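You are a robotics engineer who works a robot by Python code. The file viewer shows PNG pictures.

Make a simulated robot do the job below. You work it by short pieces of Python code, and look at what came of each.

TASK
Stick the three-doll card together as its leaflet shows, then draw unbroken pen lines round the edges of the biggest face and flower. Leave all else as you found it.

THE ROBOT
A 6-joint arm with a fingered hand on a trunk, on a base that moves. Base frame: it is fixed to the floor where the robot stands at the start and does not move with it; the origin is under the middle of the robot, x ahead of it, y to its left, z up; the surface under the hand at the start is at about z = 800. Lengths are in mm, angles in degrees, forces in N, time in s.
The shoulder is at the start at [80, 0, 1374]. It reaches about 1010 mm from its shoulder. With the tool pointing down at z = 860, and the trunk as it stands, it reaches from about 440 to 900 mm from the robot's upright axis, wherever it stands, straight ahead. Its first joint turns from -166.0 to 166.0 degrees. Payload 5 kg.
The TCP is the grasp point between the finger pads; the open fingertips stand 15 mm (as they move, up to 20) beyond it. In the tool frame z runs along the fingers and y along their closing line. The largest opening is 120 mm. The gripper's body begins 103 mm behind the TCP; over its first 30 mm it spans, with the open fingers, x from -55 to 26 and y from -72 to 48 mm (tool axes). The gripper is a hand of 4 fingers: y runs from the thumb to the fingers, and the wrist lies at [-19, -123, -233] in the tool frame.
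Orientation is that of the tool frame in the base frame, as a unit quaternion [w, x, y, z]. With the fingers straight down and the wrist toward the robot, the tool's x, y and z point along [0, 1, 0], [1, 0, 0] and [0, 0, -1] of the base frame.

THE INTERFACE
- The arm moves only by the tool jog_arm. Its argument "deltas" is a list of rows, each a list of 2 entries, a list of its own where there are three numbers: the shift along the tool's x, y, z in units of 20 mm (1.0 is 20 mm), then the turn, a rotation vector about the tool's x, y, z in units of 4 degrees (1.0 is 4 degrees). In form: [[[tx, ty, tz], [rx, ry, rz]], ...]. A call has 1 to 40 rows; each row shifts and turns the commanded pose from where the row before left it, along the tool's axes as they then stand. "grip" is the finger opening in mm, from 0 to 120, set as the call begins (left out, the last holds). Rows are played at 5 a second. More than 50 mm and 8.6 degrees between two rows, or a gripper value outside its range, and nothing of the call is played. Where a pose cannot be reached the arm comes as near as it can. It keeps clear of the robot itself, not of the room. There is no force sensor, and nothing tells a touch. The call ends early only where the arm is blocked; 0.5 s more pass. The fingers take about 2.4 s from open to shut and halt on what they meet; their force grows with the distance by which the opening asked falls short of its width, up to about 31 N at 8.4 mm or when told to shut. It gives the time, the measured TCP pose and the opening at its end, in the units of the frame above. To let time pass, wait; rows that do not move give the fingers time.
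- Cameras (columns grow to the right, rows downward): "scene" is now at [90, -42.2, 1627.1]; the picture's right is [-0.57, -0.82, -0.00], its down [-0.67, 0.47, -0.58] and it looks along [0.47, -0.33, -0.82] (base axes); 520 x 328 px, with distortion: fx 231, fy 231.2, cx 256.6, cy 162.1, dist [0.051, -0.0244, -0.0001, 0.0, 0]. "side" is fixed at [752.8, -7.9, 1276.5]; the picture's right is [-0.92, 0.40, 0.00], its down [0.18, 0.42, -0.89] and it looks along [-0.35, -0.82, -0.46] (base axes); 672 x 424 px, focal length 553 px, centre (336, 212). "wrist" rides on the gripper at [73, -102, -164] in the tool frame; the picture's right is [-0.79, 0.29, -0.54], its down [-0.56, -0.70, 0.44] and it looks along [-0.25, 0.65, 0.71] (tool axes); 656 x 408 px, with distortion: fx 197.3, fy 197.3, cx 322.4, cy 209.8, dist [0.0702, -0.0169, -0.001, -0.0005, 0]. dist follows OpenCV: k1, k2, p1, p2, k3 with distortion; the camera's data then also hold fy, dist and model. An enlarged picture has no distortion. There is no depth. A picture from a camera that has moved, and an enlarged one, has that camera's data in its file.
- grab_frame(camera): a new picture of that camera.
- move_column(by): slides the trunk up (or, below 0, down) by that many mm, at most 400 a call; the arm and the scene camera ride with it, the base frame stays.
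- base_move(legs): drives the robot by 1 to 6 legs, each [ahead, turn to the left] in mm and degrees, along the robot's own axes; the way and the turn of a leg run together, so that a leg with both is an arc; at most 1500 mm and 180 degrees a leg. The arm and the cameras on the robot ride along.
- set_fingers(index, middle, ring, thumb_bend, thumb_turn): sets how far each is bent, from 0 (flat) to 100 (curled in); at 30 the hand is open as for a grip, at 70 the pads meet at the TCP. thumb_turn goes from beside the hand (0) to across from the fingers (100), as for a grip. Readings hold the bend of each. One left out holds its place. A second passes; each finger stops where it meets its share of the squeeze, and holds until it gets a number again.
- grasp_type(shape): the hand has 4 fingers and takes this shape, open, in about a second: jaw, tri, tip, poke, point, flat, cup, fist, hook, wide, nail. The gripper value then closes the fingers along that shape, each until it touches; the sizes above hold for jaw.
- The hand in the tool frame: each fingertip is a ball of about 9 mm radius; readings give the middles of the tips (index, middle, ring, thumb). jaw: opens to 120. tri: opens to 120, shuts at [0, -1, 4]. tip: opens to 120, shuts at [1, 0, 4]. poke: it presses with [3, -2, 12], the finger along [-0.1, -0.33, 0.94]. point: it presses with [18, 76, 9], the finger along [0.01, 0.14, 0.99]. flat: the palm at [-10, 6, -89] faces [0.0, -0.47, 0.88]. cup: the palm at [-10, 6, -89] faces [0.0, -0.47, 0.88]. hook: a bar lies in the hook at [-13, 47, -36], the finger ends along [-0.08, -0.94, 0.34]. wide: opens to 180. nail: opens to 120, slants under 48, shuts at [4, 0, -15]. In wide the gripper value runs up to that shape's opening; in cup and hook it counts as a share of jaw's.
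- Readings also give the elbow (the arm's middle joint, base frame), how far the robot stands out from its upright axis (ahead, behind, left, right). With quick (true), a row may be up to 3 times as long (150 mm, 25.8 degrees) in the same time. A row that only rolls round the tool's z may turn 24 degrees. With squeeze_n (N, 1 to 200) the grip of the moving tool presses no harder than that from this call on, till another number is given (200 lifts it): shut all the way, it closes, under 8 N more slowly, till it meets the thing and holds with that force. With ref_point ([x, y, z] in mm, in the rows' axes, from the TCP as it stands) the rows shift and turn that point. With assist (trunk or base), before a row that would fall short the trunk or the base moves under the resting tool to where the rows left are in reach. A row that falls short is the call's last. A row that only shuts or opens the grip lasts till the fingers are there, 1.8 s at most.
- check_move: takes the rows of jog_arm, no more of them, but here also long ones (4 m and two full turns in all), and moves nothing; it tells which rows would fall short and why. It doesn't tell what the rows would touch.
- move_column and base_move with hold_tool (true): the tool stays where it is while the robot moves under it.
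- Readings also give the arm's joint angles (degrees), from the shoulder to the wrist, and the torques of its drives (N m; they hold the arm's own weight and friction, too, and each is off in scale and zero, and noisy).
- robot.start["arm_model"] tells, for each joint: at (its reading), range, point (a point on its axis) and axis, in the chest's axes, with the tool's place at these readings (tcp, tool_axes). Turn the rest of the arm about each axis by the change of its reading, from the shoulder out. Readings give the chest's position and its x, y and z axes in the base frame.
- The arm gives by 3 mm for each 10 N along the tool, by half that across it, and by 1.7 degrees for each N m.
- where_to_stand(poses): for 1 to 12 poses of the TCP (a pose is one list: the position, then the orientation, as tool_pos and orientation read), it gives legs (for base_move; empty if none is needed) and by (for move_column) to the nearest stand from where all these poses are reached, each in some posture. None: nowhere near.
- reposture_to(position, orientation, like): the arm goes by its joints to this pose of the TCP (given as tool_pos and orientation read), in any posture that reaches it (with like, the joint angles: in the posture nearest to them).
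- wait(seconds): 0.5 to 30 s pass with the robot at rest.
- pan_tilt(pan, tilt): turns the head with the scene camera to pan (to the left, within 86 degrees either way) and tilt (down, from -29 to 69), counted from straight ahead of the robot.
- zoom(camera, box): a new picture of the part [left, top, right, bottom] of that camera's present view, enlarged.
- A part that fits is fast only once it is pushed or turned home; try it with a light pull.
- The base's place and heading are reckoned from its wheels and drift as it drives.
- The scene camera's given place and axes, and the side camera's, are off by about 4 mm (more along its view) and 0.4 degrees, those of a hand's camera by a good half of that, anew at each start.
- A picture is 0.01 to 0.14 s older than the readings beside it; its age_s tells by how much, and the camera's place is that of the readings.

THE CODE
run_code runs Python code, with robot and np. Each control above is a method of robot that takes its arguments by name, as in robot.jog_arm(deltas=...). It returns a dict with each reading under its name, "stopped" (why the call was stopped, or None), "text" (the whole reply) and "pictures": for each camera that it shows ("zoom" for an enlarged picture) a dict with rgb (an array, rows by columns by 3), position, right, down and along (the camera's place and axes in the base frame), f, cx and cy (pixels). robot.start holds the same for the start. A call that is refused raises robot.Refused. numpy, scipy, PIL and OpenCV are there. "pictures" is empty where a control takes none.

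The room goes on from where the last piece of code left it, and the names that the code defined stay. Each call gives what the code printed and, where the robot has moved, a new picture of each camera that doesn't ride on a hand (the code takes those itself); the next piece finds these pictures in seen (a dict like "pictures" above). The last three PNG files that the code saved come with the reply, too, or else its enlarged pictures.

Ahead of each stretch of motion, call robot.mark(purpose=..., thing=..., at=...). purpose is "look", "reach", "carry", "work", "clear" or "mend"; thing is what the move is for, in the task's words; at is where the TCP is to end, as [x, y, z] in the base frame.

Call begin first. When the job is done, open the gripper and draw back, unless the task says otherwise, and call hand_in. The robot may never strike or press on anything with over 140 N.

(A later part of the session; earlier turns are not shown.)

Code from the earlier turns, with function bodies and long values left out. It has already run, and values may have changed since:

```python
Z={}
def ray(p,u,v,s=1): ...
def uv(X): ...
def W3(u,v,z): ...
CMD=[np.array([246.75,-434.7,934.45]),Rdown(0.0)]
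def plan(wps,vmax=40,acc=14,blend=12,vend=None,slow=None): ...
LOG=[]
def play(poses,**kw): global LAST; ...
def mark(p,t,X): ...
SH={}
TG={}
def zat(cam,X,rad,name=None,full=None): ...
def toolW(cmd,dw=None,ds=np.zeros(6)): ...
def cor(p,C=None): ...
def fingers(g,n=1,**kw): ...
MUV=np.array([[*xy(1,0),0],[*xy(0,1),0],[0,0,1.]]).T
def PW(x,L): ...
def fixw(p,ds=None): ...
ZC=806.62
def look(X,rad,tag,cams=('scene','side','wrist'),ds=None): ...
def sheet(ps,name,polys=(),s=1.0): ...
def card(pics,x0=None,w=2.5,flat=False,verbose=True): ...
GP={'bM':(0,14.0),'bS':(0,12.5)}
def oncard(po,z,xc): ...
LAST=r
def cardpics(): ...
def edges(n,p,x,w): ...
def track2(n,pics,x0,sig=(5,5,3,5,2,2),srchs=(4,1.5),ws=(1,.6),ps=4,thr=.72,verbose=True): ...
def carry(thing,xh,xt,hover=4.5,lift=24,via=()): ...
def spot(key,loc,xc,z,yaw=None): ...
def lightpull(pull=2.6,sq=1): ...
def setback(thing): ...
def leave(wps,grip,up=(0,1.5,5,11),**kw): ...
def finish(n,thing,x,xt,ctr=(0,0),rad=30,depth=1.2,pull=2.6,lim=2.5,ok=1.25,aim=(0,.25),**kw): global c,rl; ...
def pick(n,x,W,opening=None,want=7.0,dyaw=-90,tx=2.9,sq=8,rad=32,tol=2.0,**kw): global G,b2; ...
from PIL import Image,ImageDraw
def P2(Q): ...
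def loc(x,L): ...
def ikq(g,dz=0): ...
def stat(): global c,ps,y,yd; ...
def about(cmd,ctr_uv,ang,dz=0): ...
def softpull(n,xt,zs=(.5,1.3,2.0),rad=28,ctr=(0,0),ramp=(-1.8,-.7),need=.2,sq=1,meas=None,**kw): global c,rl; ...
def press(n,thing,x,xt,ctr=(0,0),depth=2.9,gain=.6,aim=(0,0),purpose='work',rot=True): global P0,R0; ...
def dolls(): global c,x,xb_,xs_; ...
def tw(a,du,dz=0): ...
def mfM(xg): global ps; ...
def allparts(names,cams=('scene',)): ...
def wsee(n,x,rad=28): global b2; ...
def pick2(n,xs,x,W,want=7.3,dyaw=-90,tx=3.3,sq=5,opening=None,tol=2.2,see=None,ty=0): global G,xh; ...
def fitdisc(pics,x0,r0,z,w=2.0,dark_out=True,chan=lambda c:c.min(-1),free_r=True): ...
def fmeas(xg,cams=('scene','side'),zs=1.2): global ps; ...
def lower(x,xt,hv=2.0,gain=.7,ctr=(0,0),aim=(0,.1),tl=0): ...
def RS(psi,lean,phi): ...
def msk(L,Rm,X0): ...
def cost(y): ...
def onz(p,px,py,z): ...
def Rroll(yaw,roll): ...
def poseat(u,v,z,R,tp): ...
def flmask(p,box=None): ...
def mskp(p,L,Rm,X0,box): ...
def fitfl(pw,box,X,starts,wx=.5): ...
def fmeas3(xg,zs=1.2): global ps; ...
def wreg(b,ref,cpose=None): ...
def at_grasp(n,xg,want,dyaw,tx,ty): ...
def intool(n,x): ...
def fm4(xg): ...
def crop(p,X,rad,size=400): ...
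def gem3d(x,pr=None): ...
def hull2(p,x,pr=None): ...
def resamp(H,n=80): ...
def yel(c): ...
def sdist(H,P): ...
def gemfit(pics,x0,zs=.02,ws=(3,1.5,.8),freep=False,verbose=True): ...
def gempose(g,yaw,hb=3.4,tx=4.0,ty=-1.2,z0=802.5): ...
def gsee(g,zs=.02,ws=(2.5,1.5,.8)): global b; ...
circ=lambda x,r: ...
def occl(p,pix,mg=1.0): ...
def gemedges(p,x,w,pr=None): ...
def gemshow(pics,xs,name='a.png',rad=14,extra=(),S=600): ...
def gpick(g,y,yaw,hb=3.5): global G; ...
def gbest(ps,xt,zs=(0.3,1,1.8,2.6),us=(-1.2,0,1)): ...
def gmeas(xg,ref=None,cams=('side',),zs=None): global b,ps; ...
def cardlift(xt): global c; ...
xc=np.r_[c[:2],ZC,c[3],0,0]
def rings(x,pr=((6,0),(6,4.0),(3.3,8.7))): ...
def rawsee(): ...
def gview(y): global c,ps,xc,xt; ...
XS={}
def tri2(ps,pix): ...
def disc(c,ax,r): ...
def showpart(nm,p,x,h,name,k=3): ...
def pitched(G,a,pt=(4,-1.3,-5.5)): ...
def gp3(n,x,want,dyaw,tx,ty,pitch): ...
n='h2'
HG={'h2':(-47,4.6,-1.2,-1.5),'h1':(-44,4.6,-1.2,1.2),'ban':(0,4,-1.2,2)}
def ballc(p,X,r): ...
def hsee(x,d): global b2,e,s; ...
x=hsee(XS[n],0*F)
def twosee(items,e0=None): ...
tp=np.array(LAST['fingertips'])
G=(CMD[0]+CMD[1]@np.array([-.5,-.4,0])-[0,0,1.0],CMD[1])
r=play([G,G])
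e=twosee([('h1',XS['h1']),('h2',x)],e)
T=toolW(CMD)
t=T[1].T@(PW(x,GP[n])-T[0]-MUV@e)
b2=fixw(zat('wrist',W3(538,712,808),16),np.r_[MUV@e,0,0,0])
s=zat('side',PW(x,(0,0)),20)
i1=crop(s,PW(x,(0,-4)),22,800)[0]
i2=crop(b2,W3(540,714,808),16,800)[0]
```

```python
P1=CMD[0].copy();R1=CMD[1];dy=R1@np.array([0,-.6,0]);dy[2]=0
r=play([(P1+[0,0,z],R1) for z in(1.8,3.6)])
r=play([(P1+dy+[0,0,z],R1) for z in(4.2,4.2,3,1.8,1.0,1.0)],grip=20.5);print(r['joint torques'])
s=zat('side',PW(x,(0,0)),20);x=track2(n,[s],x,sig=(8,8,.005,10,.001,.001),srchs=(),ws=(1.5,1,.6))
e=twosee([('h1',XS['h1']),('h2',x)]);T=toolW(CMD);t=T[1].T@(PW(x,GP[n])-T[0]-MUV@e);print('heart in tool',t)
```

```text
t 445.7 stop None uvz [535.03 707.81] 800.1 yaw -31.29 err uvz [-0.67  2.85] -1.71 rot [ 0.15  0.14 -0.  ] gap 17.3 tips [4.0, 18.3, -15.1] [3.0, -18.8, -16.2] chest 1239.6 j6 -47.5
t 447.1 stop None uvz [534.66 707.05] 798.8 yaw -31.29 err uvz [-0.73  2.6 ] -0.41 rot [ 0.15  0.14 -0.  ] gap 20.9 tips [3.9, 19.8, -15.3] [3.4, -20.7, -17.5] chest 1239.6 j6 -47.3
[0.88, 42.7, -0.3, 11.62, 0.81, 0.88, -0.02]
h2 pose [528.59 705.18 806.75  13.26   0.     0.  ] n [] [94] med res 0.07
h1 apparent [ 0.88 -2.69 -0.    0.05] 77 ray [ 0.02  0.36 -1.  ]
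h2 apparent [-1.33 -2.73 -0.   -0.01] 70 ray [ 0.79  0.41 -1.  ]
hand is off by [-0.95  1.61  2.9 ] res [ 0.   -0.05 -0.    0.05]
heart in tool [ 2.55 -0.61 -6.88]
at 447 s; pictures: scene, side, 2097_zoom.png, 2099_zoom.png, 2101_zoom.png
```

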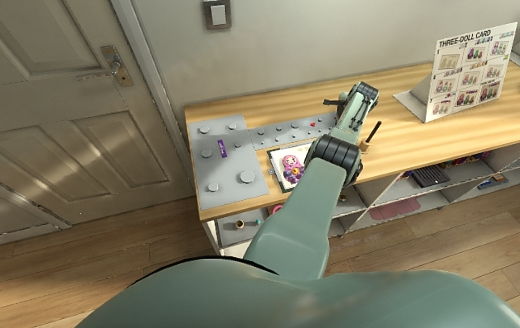

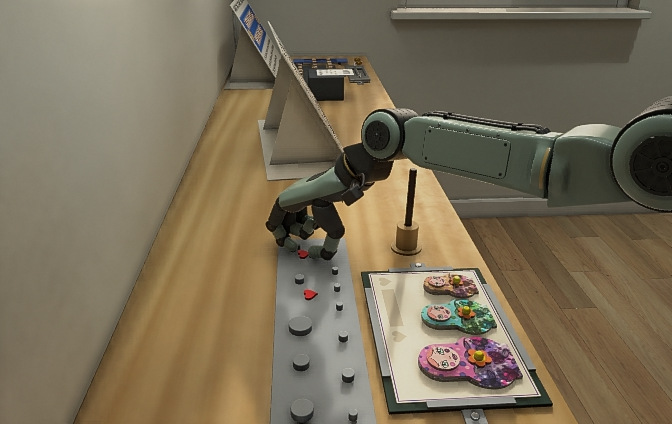

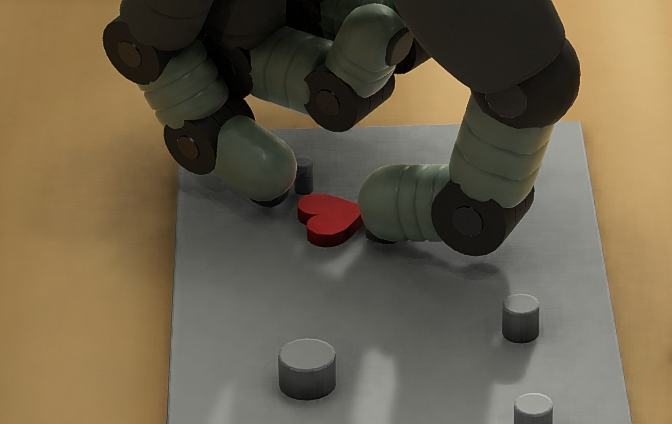

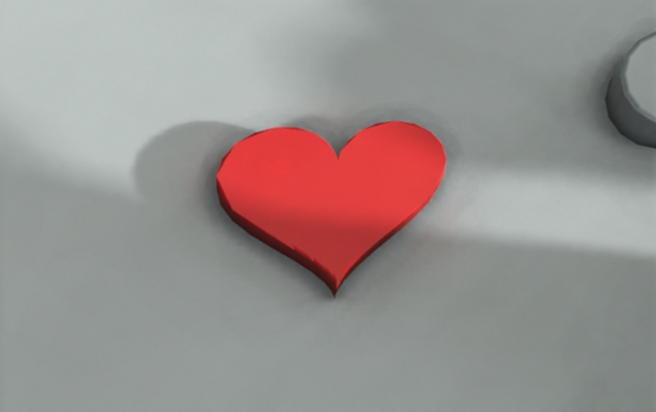

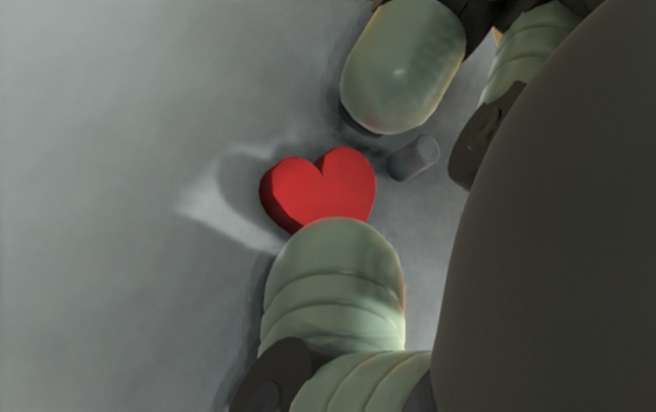

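```python
r=fingers(0,squeeze_n=4);print(r['joint torques'])
s=zat('side',PW(x,(0,0)),20);xh=track2(n,[s],x,sig=(8,8,.005,10,.001,.001),srchs=(),ws=(2,1.2,.6));print(xh-x)
e=twosee([('h1',XS['h1']),('h2',xh)],e);T=toolW(CMD);print('heart in tool',T[1].T@(PW(xh,GP[n])-T[0]-MUV@e))
b2=fixw(zat('wrist',PW(xh,(0,0)),24),np.r_[MUV@e,0,0,0]);sheet([s,b2],'a.png',[(PW(xh,SH[n]),'yellow')],1.3)
```

```text
t 448.4 stop None uvz [535.   707.27] 798.5 yaw -31.29 err uvz [-0.38  2.82] -0.71 rot [ 0.15  0.14 -0.  ] gap 13.3 tips [4.8, 15.0, -13.9] [3.7, -18.1, -17.0] chest 1239.6 j6 -47.0
[0.38, 40.13, -0.12, 10.94, 0.61, 0.62, 0.06]
h2 pose [528.64 705.2  806.75  13.77   0.     0.  ] n [] [86] med res 0.07
[ 0.05  0.03 -0.    0.5   0.    0.  ]
h1 apparent [ 0.47 -2.77 -0.    0.06] 72 ray [ 0.02  0.36 -1.  ]
h2 apparent [-1.34 -2.74 -0.    0.02] 61 ray [ 0.79  0.41 -1.  ]
hand is off by [-0.53  1.85  2.36] res [ 0.   -0.07 -0.    0.07]
heart in tool [ 2.78 -0.95 -7.44]
at 448 s; pictures: scene, side, a.png
```

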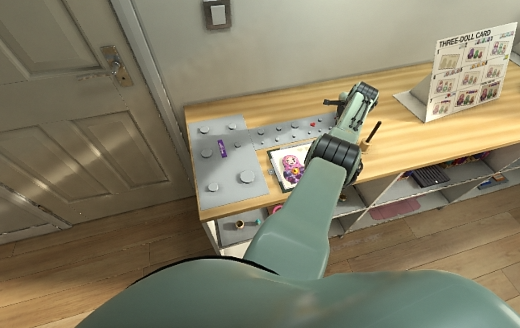

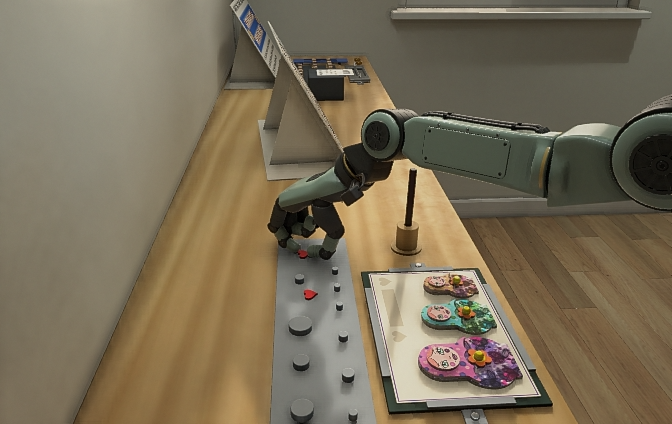

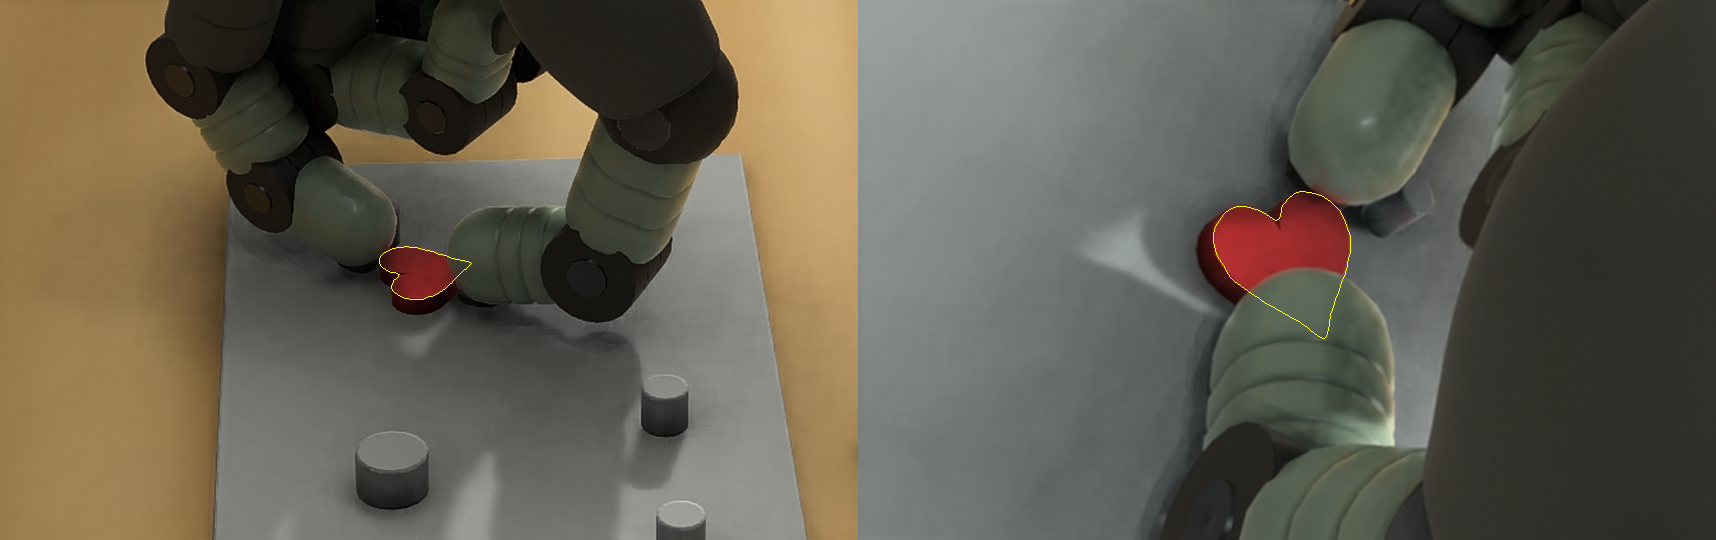

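```python
mark('carry','heart',PW(oncard(TG[n],ZC+4,xc),GP[n]))
r=play([(CMD[0]+[0,0,z],CMD[1]) for z in(1.5,4,6,6)])
s=zat('side',PW(xh,(0,0)),20);b2=fixw(zat('wrist',PW(xh,(0,0)),24),np.r_[MUV@e,0,0,0])
x1=track2(n,[b2],xh+[0,0,6,0,0,0],sig=(5,5,.3,8,3,3),srchs=(),ws=(2,1.2,.6))
x1=track2(n,[s,b2],x1,sig=(5,5,2,8,3,3),srchs=(),ws=(2,1.2,.6))
T=toolW(CMD);print('heart in tool',T[1].T@(PW(x1,GP[n])-T[0]-MUV@e));sheet([s,b2],'a.png',[(PW(x1,SH[n]),'yellow')],1.3)
```

```text
t 449.7 stop None uvz [534.15 706.98] 804.1 yaw -31.29 err uvz [-1.23  2.52] -1.11 rot [ 0.15  0.14 -0.  ] gap 0.0 tips [6.2, 6.4, -13.3] [3.1, -10.4, -15.7] chest 1239.6 j6 -48.9
h2 pose [525.85 699.11 812.75 -36.87   0.17  -0.3 ] n [] [12] med res 0.1
h2 pose [525.99 698.94 811.92 -38.47   0.11   0.09] n [] [2, 13] med res 0.14
heart in tool [-0.   -9.53 -7.12]
at 450 s; pictures: scene, side, a.png
```

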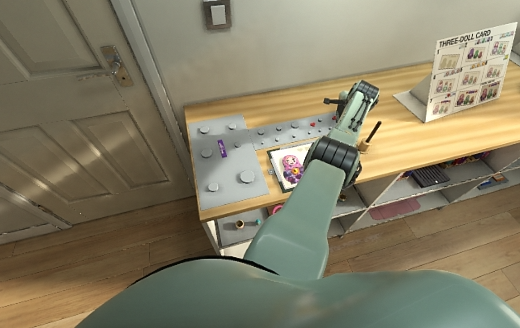

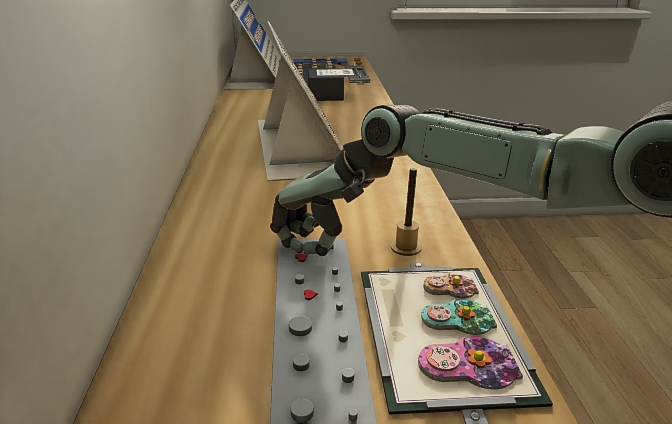

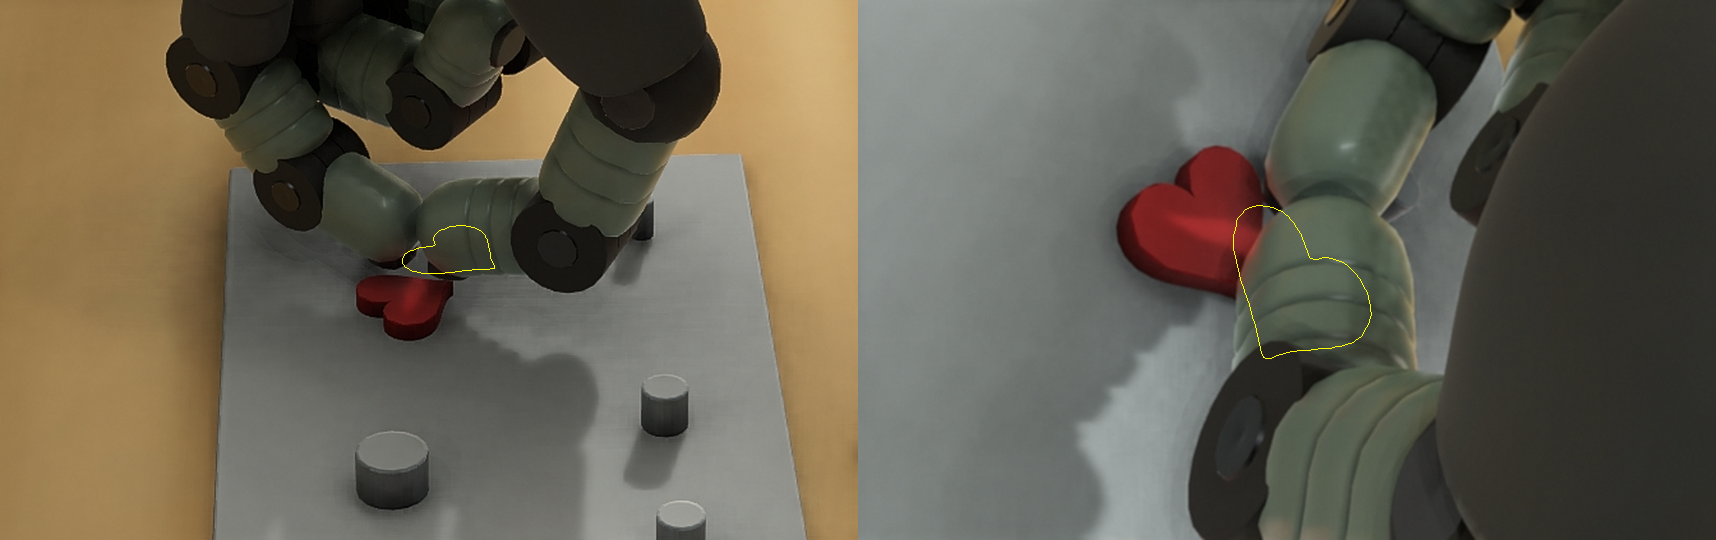

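```python
s=zat('side',W3(518,711,806),20);best=None
for du in(-3,0,3):
  for dv in(-2,1):
    for yw in(22,32,42):
        y=track2(n,[s],np.array([518+du,709+dv,806.75,yw,0,0]),sig=(8,8,.005,20,.001,.001),srchs=(),ws=(2.5,1.5,.8,.5),verbose=False);m=len(edges(n,s,y,.35)[0])
        if best is None or m>best[0]:best=(m,y)
x=best[1];print(best);XS['h2']=x
e=twosee([('h1',XS['h1']),('h2',x)]);b2=fixw(zat('wrist',PW(x,(0,0)),24),np.r_[MUV@e,0,0,0]);sheet([s,b2],'a.png',[(PW(x,SH[n]),'yellow')],1.3)
p=Z['wM'];Image.fromarray(np.clip(255*(p['rgb'][:160,330:530]/150)**.6,0,255).astype(np.uint8)).resize((1000,800),Image.BICUBIC).save('b.png')
GP['h1']=GP['h2']=(0,4.0)
for dy,pt in((-95,0),(-95,-1),(-90,0)):
    G=gp3(n,x,7.4,dy,4.2,-1,pt);print(dy,pt,ikq((G[0]-[0,0,3],G[1])))
```

```text
(78, array([519.02, 709.03, 806.75,  31.29,   0.  ,   0.  ]))
h1 apparent [ 1.28 -2.45 -0.    0.03] 86 ray [ 0.02  0.34 -1.  ]
h2 apparent [ 0.08 -2.52 -0.    0.01] 77 ray [ 0.69  0.42 -1.  ]
hand is off by [-1.32  1.8   1.8 ] res [ 0.   -0.03 -0.    0.03]
-95 0 (array([ 58.,  61.,   0.,  27., -18., -55.,  31.]), np.float64(0.0))
-95 -1 (array([ 58.,  60.,   0.,  30., -19., -56.,  31.]), np.float64(0.0))
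-90 0 (array([ 59.,  60.,   0.,  29., -14., -55.,  24.]), np.float64(0.0))
at 450 s; pictures: a.png, b.png
```

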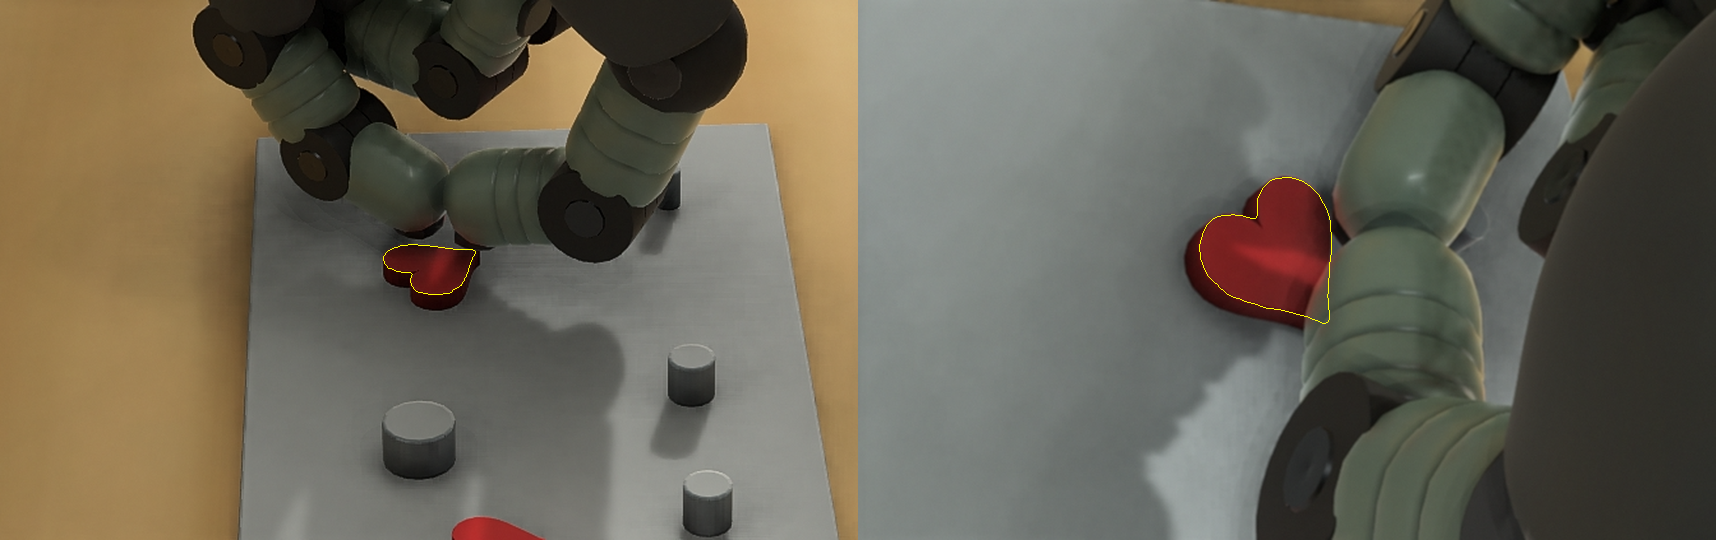

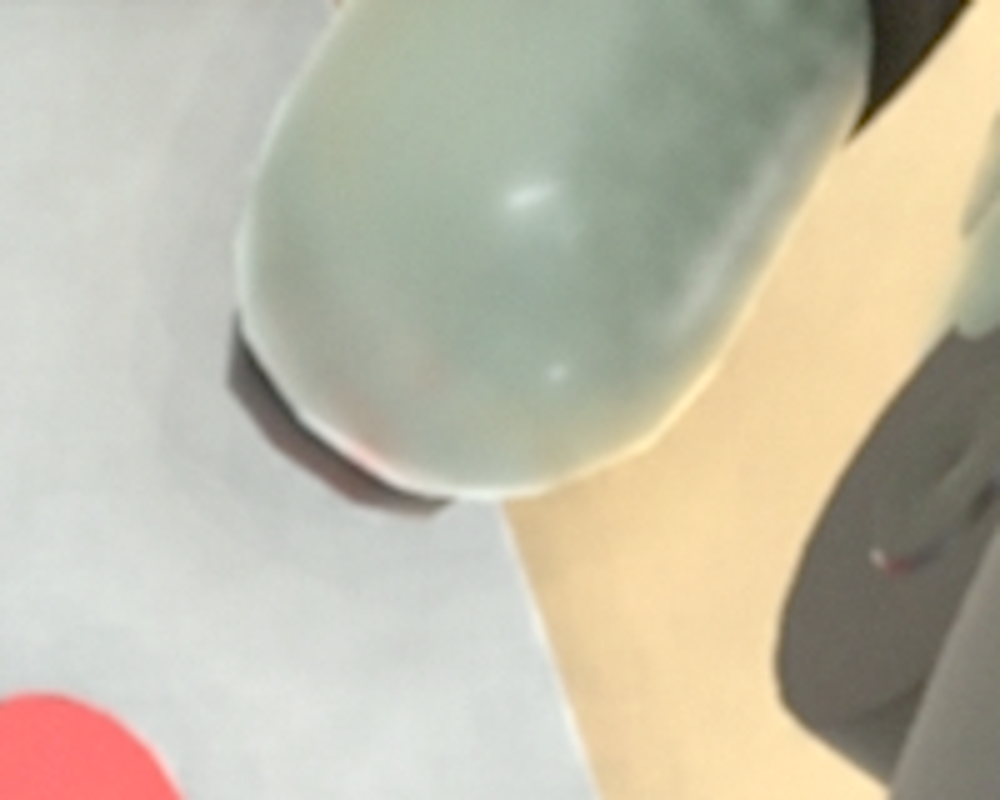

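```python
idx=[i for i,l in enumerate(LOG) if abs(l[2]['time']-429.7)<.15][0];Th=toolW(LOG[idx][:2]);c_=cor(p)
for zt in(-4.8,):
    for px,py in((228,385),(272,442),(358,503),(432,518)):
        o,d=ray(c_,330+px/5,py/5);o=Th[1].T@(o-Th[0]);d=Th[1].T@d;print(zt,(o+d*(zt-o[2])/d[2]).round(2))
print(LOG[idx][2]['fingertips'])
# earlier pinches: gap and tips
for l in LOG:
    r_=l[2]
    pass
g=np.array([[l[2]['finger_gap'],*l[2]['fingertips'][0],*l[2]['fingertips'][3]] for l in LOG if l[2]['shape']=='nail'])
for lo,hi in((0,1),(3,6),(8,11),(11,14),(14,17),(17,22),(22,28),(28,36),(36,50)):
    m=g[(g[:,0]>=lo)&(g[:,0]<hi)]
    if len(m):print(len(m),m.mean(0).round(1))
```

```text
-4.8 [ 7.69 13.74 -4.8 ]
-4.8 [ 5.39 12.76 -4.8 ]
-4.8 [ 1.52 12.64 -4.8 ]
-4.8 [-1.37 13.9  -4.8 ]
[[4.6, 18.7, -15.3], [-12.5, -6.0, -54.7], [-32.6, -8.7, -66.2], [1.6, -19.3, -16.6]]
13 [  0.1   5.9   6.3 -14.    3.3 -10.3 -16.8]
32 [  4.5   5.   10.9 -14.4   2.9 -13.8 -16.5]
11 [  9.4   5.1  13.9 -14.3   3.1 -16.  -16.8]
5 [ 12.9   4.9  15.1 -14.4   3.1 -17.1 -17. ]
19 [ 15.8   4.3  16.6 -14.2   3.  -19.7 -16.1]
25 [ 19.6   4.2  18.6 -14.5   2.8 -21.2 -16.4]
27 [ 23.8   3.9  21.2 -14.5   3.3 -22.9 -16.3]
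39 [ 30.6   3.1  24.6 -13.9   3.  -26.2 -16.2]
59 [ 40.9   3.   29.7 -14.6   2.9 -31.2 -16.1]
at 450 s; pictures: none, as the robot has not moved
```

```python
HG['h2']=(-92,3.2,-1.0,0)
G0=gp3(n,XS[n],7.5,*HG[n]);ec=np.array([-.9,1.4,2.6])
G=(G0[0]-MUV@ec+[0,0,3.5],G0[1]);mark('reach','heart',G0[0])
U=CMD[0]+[0,0,6];V=G[0].copy();V[2]=U[2]
pl=plan([(U,CMD[1]),(V,G[1]),G],vmax=18,acc=8,blend=3,slow=(5,3))
r=play(pl+[pl[-1]],grip=22.5);print(r['joint torques'])
s=zat('side',PW(x,(0,0)),20)
e=twosee([('h1',XS['h1']),('h2',x)]);T=toolW(CMD);print('heart in tool',T[1].T@(PW(x,GP[n])-T[0]-MUV@e))
tp=np.array(LAST['fingertips']);b2=fixw(zat('wrist',PW(x,(0,0)),26),np.r_[MUV@e,0,0,0])
sheet([s,b2],'a.png',[(ballc(s,T[0]+MUV@e+T[1]@tp[i],9.5),'cyan') for i in(0,3)]+[(PW(x,SH[n]),'yellow')],1.3)
```

```text
t 451.9 stop None uvz [520.46 710.98] 801.1 yaw -60.26 err uvz [-0.69  2.74] -1.2 rot [0.1  0.12 0.33] gap 21.6 tips [3.8, 20.6, -14.7] [1.4, -21.4, -16.0] chest 1239.6 j6 -54.3
[-0.39, 42.61, -0.3, 10.83, -0.54, 0.83, 0.02]
h1 apparent [ 0.67 -0.35 -0.   -0.11] 77 ray [ 0.15 -0.15 -1.  ]
h2 apparent [-0.3  -1.18 -0.   -0.08] 50 ray [ 0.8  -0.08 -1.  ]
hand is off by [-0.94  0.94  1.6 ] res [-0.04  0.36  0.04 -0.36]
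heart in tool [ 3.58 -0.74 -5.  ]
at 452 s; pictures: scene, side, a.png
```

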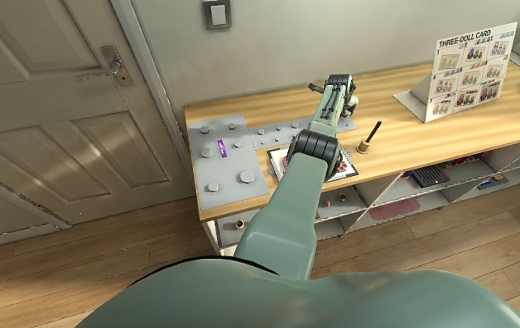

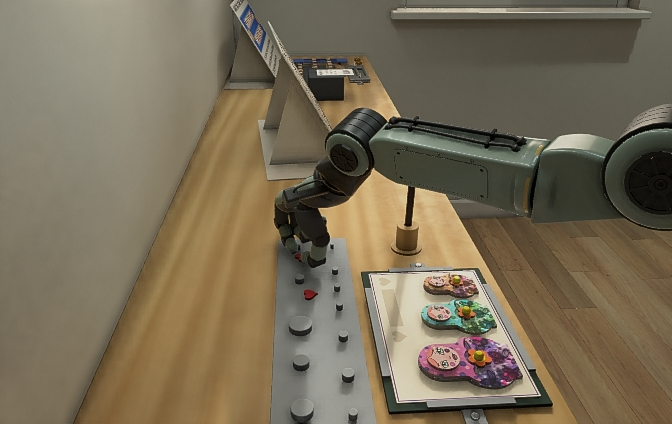

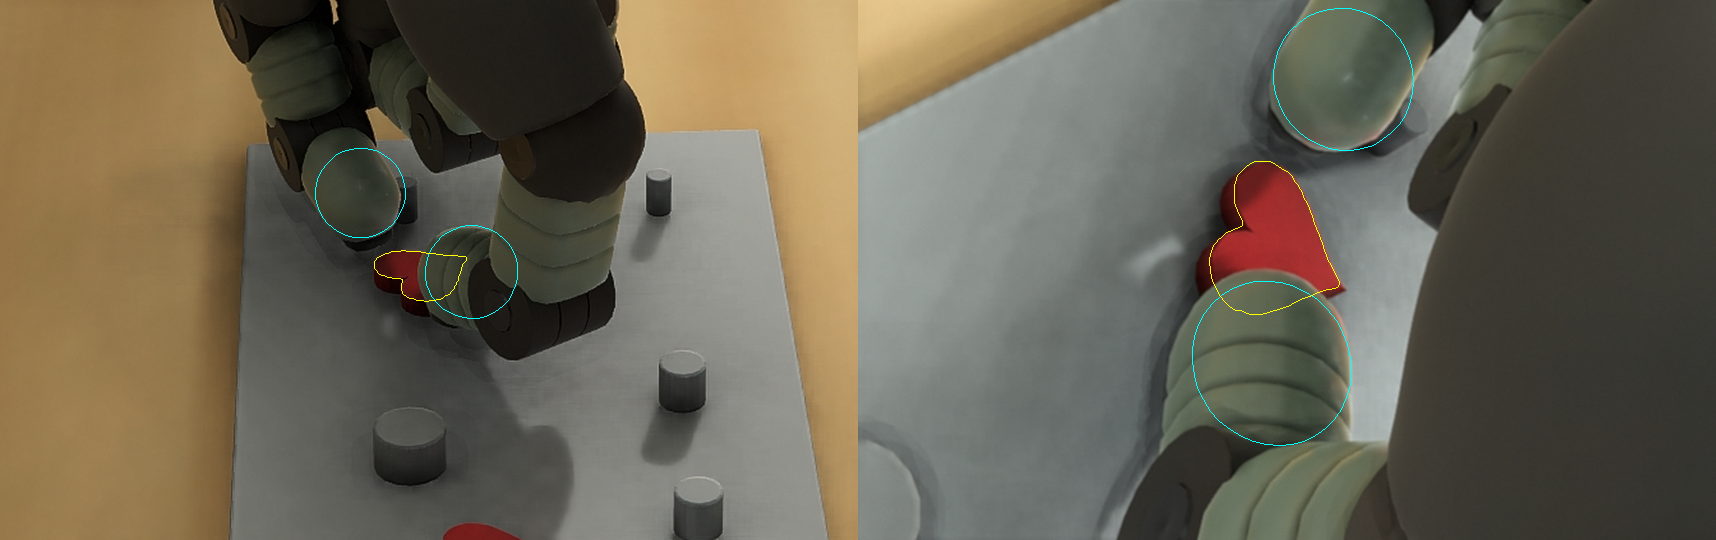

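```python
G=(CMD[0]+CMD[1]@np.array([.4,0,0])-[0,0,2.5],CMD[1]);r=play([((CMD[0]+G[0])/2,G[1]),G,G]);print(r['joint torques'])
e=twosee([('h1',XS['h1']),('h2',x)],e);T=toolW(CMD);t=T[1].T@(PW(x,GP[n])-T[0]-MUV@e);print('heart in tool',t)
if -8.3<t[2]<-7.0 and abs(t[0]-3.2)<.9:
    r=fingers(0,squeeze_n=4);print(r['joint torques'])
    s=zat('side',PW(x,(0,0)),20);b2=fixw(zat('wrist',PW(x,(0,0)),24),np.r_[MUV@e,0,0,0])
    xh=track2(n,[s,b2],x,sig=(8,8,.005,10,.001,.001),srchs=(),ws=(2,1.2,.6));print(xh-x)
    print('heart in tool',T[1].T@(PW(xh,GP[n])-T[0]-MUV@e));sheet([s,b2],'a.png',[(PW(xh,SH[n]),'yellow')],1.3)
```

```text
t 452.5 stop None uvz [520.28 710.59] 799.0 yaw -60.26 err uvz [-0.68  2.01] -0.8 rot [0.1  0.12 0.33] gap 21.6 tips [3.8, 20.6, -14.7] [1.4, -21.4, -16.0] chest 1239.6 j6 -53.5
[1.17, 42.58, 0.21, 10.94, -0.51, 0.76, 0.19]
h1 apparent [ 0.18 -0.33 -0.   -0.1 ] 75 ray [ 0.15 -0.15 -1.  ]
h2 apparent [-0.95 -1.21 -0.   -0.13] 51 ray [ 0.81 -0.08 -1.  ]
hand is off by [-0.5   0.98  1.84] res [-0.04  0.38  0.04 -0.38]
heart in tool [ 3.36 -1.14 -7.26]
t 453.6 stop None uvz [521.72 711.63] 799.2 yaw -60.26 err uvz [0.76 3.04] -0.6 rot [0.1  0.12 0.33] gap 14.3 tips [4.7, 16.3, -13.9] [2.9, -18.8, -18.2] chest 1239.6 j6 -53.5
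[-0.21, 41.06, -0.17, 10.55, -0.06, 0.43, -0.07]
h2 pose [518.59 709.06 806.75  29.59   0.     0.  ] n [] [21, 58] med res 0.11
[-0.43  0.03  0.   -1.7   0.    0.  ]
heart in tool [ 3.6  -1.38 -7.26]
at 454 s; pictures: scene, side, a.png
```

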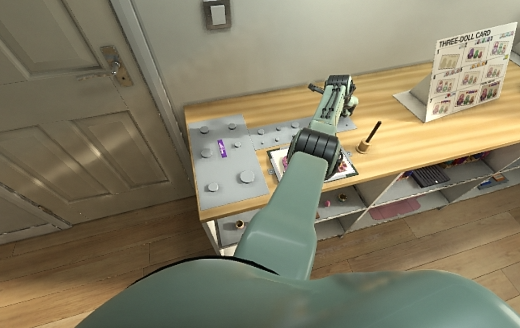

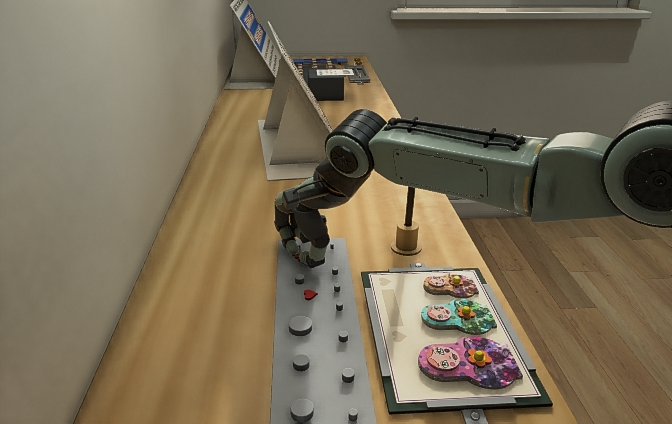

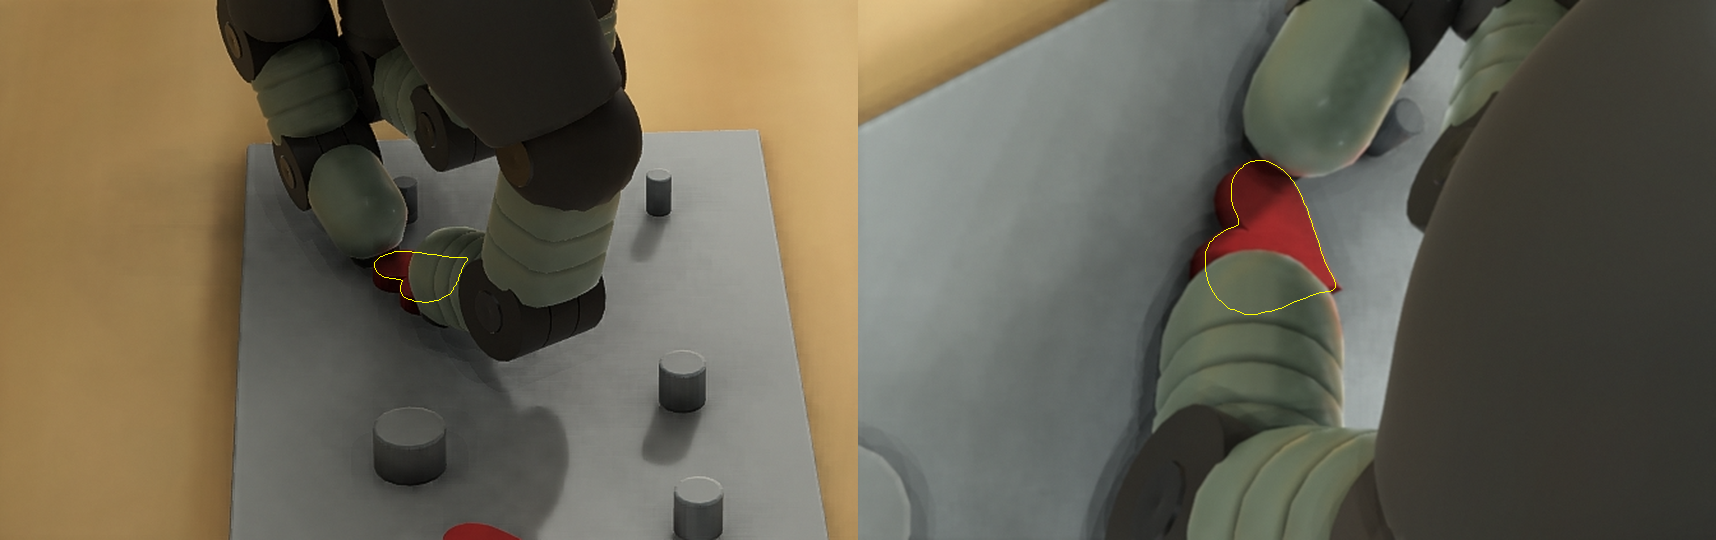

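```python
xt=oncard(TG[n],ZC+4,xc);mark('carry','heart',PW(xt,GP[n]))
xhc=xh.copy();xhc[:3]-=e   # the heart in the commanded frame
r=play([(CMD[0]+[0,0,z],CMD[1]) for z in(2,7,13)]);xhc[2]+=13
if r['finger_gap']>12:
    r=carry('heart',xhc,xt-[0,1.0,1.0,0,0,0],hover=4.5,lift=16)
    c=card(cardpics());xc=np.r_[c[:2],ZC,c[3],0,0];xt=oncard(TG[n],ZC+4,xc)
    ps=look(PW(xt,(0,0))+[0,0,3],22,'h');sheet(ps,'a.png',[(PW(xt-[0,0,4,0,0,0],SH[n]),'cyan'),(PW(xt+[0,0,4.5,0,0,0],SH[n]),'yellow')],1.2)
```

```text
t 454.7 stop None uvz [520.21 711.1 ] 812.9 yaw -60.26 err uvz [-0.75  2.51] 0.1 rot [0.1  0.12 0.33] gap 3.1 tips [6.0, 8.9, -14.8] [3.7, -11.9, -17.4] chest 1239.6 j6 -56.4
at 455 s; pictures: scene, side
```

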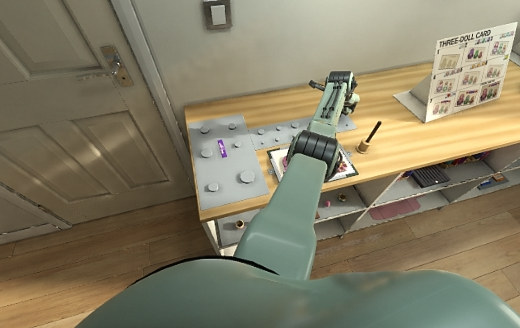

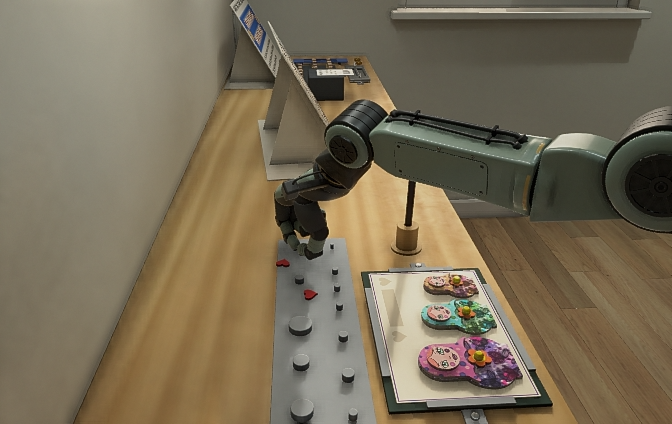

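```python
for i in range(1,len(LOG)-1):
    a_,b_,c_=LOG[i-1][2],LOG[i][2],LOG[i+1][2]
    if a_['finger_gap']-b_['finger_gap']>3 and np.linalg.norm(LOG[i][0]-LOG[i-1][0])<.3:
        Tw=toolW(LOG[i][:2]);print(b_['time'],'uv',uv(Tw[0]).round(0),'cmd z',Tw[0][2].round(1),'read',a_['tool_pos'][2],b_['tool_pos'][2],'gap',a_['finger_gap'],b_['finger_gap'],c_['finger_gap'],'j2',a_['joint torques'][1],b_['joint torques'][1],'next dz',(LOG[i+1][0]-LOG[i][0])[2].round(1))
s=zat('side',W3(495,738,806),24);b2=fixw(zat('wrist',W3(495,738,806),30),np.r_[MUV@e,0,0,0]);sheet([s,b2],'a.png',[],1.3)
```

```text
9.8 uv [ 89. 564.] cmd z 817.1 read 817.9 818.0 gap 69.1 0.1 23.3 j2 21.17 21.58 next dz 0.0
16.0 uv [ 88. 564.] cmd z 808.6 read 809.2 808.7 gap 60.0 50.4 50.4 j2 21.1 22.12 next dz 22.0
29.8 uv [-27. 681.] cmd z 808.8 read 808.5 809.8 gap 46.6 38.7 38.7 j2 30.8 29.83 next dz 20.0
53.2 uv [347. 515.] cmd z 802.6 read 803.4 803.8 gap 48.1 38.9 38.7 j2 23.78 24.27 next dz 1.6
61.6 uv [-27. 528.] cmd z 808.2 read 808.1 807.9 gap 44.0 29.6 29.4 j2 19.38 18.01 next dz 3.0
95.9 uv [ 95. 780.] cmd z 808.6 read 806.8 807.1 gap 43.9 39.3 39.0 j2 37.27 36.98 next dz 2.5
109.9 uv [ 87. 671.] cmd z 809.5 read 807.3 807.5 gap 42.7 29.7 29.6 j2 30.13 30.22 next dz 4.2
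129.5 uv [345. 712.] cmd z 809.7 read 809.3 808.6 gap 44.1 28.2 0.0 j2 36.64 36.13 next dz 7.4
137.5 uv [342. 712.] cmd z 807.5 read 805.9 807.9 gap 44.1 30.7 30.5 j2 37.3 35.88 next dz 8.0
156.2 uv [260. 539.] cmd z 811.5 read 811.3 811.7 gap 39.8 31.6 30.8 j2 25.44 24.47 next dz 2.6
171.0 uv [496. 674.] cmd z 800.2 read 799.3 799.4 gap 38.2 22.2 21.8 j2 40.14 40.79 next dz 14.9
186.8 uv [274. 711.] cmd z 808.3 read 807.2 807.6 gap 33.4 17.2 16.9 j2 36.86 34.88 next dz 8.0
214.3 uv [343. 530.] cmd z 811.3 read 809.8 811.3 gap 37.5 23.8 23.5 j2 24.53 24.83 next dz 2.2
232.1 uv [349. 532.] cmd z 808.8 read 807.5 808.0 gap 41.6 36.1 36.6 j2 27.37 26.99 next dz 0.0
252.5 uv [349. 532.] cmd z 808.8 read 807.9 809.7 gap 36.6 24.1 38.9 j2 27.17 25.09 next dz 11.8
258.8 uv [346. 451.] cmd z 803.0 read 803.8 803.8 gap 47.5 40.1 40.2 j2 21.98 21.29 next dz 1.9
274.2 uv [343. 513.] cmd z 807.3 read 806.6 806.5 gap 44.5 39.2 39.2 j2 25.18 25.84 next dz 1.9
285.4 uv [356. 525.] cmd z 811.9 read 811.2 812.0 gap 33.0 23.9 12.2 j2 25.5 26.62 next dz 2.1
289.9 uv [353. 525.] cmd z 811.0 read 810.4 810.6 gap 30.2 24.5 24.2 j2 24.77 24.74 next dz 1.5
306.6 uv [245. 653.] cmd z 808.4 read 807.6 808.0 gap 32.7 21.6 21.7 j2 29.35 28.87 next dz 3.4
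321.8 uv [313. 657.] cmd z 808.4 read 807.9 808.8 gap 26.7 1.2 0.6 j2 35.24 33.9 next dz 6.0
327.5 uv [312. 666.] cmd z 805.7 read 804.5 804.7 gap 21.3 0.0 0.0 j2 33.62 34.0 next dz 5.0
344.3 uv [295. 682.] cmd z 799.2 read 798.9 798.9 gap 23.9 10.7 8.6 j2 33.14 33.3 next dz 12.5
357.6 uv [192. 650.] cmd z 808.1 read 808.2 808.6 gap 19.8 5.7 5.6 j2 29.96 29.43 next dz 4.7
372.1 uv [357. 660.] cmd z 798.9 read 797.9 798.4 gap 14.9 4.1 3.3 j2 32.57 30.87 next dz 16.3
386.0 uv [161. 661.] cmd z 799.2 read 798.3 799.8 gap 15.0 4.4 3.8 j2 26.22 25.27 next dz 16.1
399.8 uv [  2. 578.] cmd z 799.2 read 798.3 799.9 gap 14.7 4.4 3.9 j2 21.04 20.48 next dz 16.2
411.9 uv [264. 497.] cmd z 810.6 read 809.9 809.8 gap 9.4 4.8 5.6 j2 19.02 20.07 next dz -2.7
432.6 uv [556. 687.] cmd z 796.3 read 799.1 797.7 gap 18.1 13.1 0.2 j2 42.78 42.13 next dz 3.0
448.4 uv [534. 705.] cmd z 797.0 read 798.8 798.5 gap 20.9 13.3 0.0 j2 42.7 40.13 next dz 6.0
453.6 uv [520. 709.] cmd z 797.6 read 799.0 799.2 gap 21.6 14.3 3.1 j2 42.58 41.06 next dz 13.0
at 455 s; pictures: a.png
```

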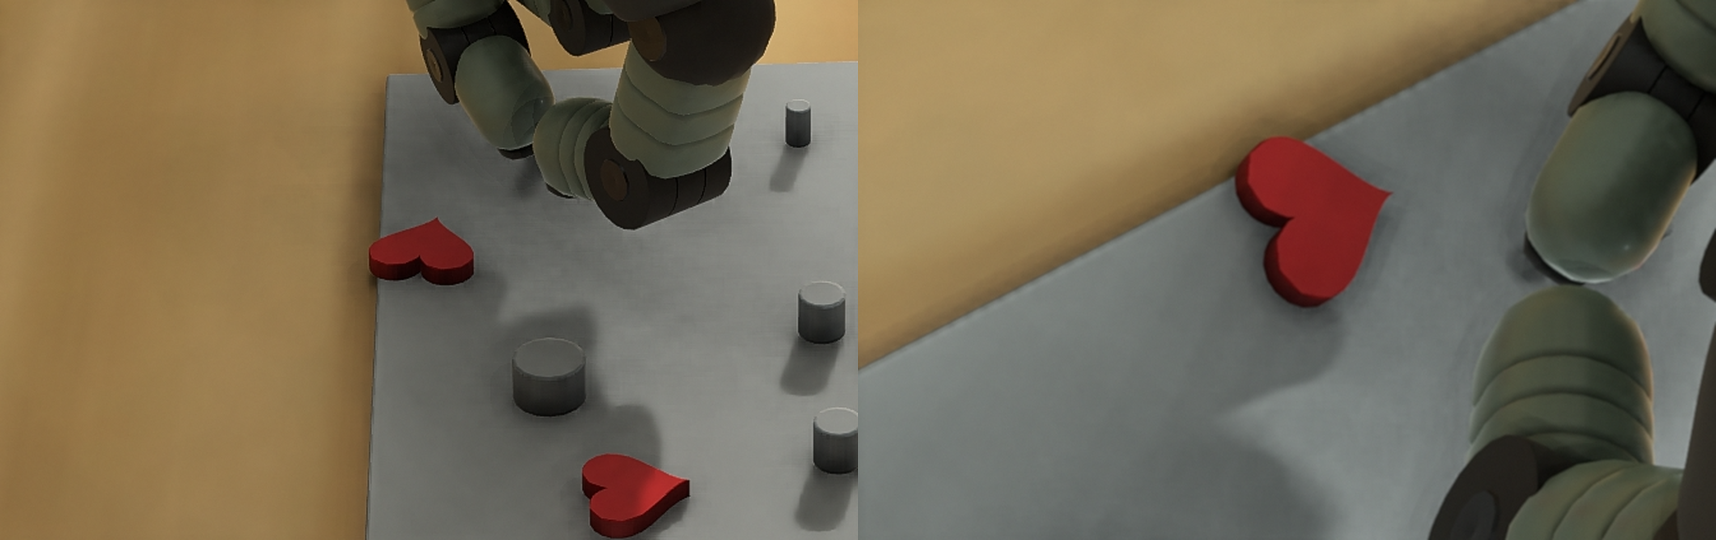

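```python
print([(l[2]['time'],l[2]['shape'],l[2]['finger_gap'],l[2]['fingertips'][0],l[2]['fingertips'][3]) for l in LOG[:8]])
print(list(Z.keys()));print(robot.start['fingertips'],robot.start['shape'])
ks=[k for k in Z if k.startswith('w')][:2]
st=robot.start['pictures'];print({k:v['rgb'].shape for k,v in st.items()})
Image.fromarray(st['wrist']['rgb'][100:330,200:520]).resize((1280,920),Image.BICUBIC).save('a.png')
Image.fromarray(st['scene']['rgb']).resize((1040,656),Image.BICUBIC).save('b.png')
```

```text
[(5.3, 'nail', 69.1, [0.0, 42.5, 1.7], [-3.2, -44.1, -0.4]), (6.7, 'nail', 69.1, [0.0, 42.5, 1.7], [-3.2, -44.1, -0.4]), (9.8, 'nail', 0.1, [6.2, 6.0, -13.9], [3.4, -8.9, -15.8]), (10.8, 'nail', 23.3, [3.8, 21.3, -15.0], [2.9, -21.8, -16.1]), (11.6, 'nail', 42.9, [2.3, 31.2, -13.9], [3.1, -31.2, -16.0]), (12.6, 'nail', 55.4, [0.8, 37.4, -9.3], [1.1, -37.7, -9.7]), (13.4, 'nail', 65.4, [0.0, 42.0, 0.0], [0.8, -43.3, -1.7]), (14.9, 'nail', 60.0, [-0.1, 40.4, -4.4], [-0.6, -39.8, -6.3])]
['leaf', 'parts', 'left', 'l1', 'l2', 'l3', 'p1', 'p2', 'p3', 's1', 's2', 's3', 'c1', 'pen1', 'c2', 'pen2', 'sign', 'hand1', 'wa', 'wb', 'cardB', 'cardT', 'w1', 'sc1', 'w1bB', 'w1bM', 'w1scS', 'w1scM', 'w1flS', 'w1flB', 'w1flM', 'w1cTL', 'w1cTR', 'sc1cBR', 'sc1cBL', 'w2', 'sc2', 'g24', 'g44', 'g56', 'g66', 'sc3', 'w3', 'hBscene', 'hBside', 'hBwrist', 'wM', 'hscene', 'hside', 'hwrist', 'rcTL', 'rcTR', 'rcBR', 'rcBL', 's4', 'kscene', 'kside', 'k', 'kwrist']
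[[8.7, 68.1, 3.5], [-14.5, 69.1, 4.9], [-36.6, 68.3, 0.0], [0.2, -69.3, 2.3]] jaw
{'scene': (328, 520, 3), 'wrist': (408, 656, 3), 'side': (424, 672, 3)}
at 455 s; pictures: a.png, b.png
```

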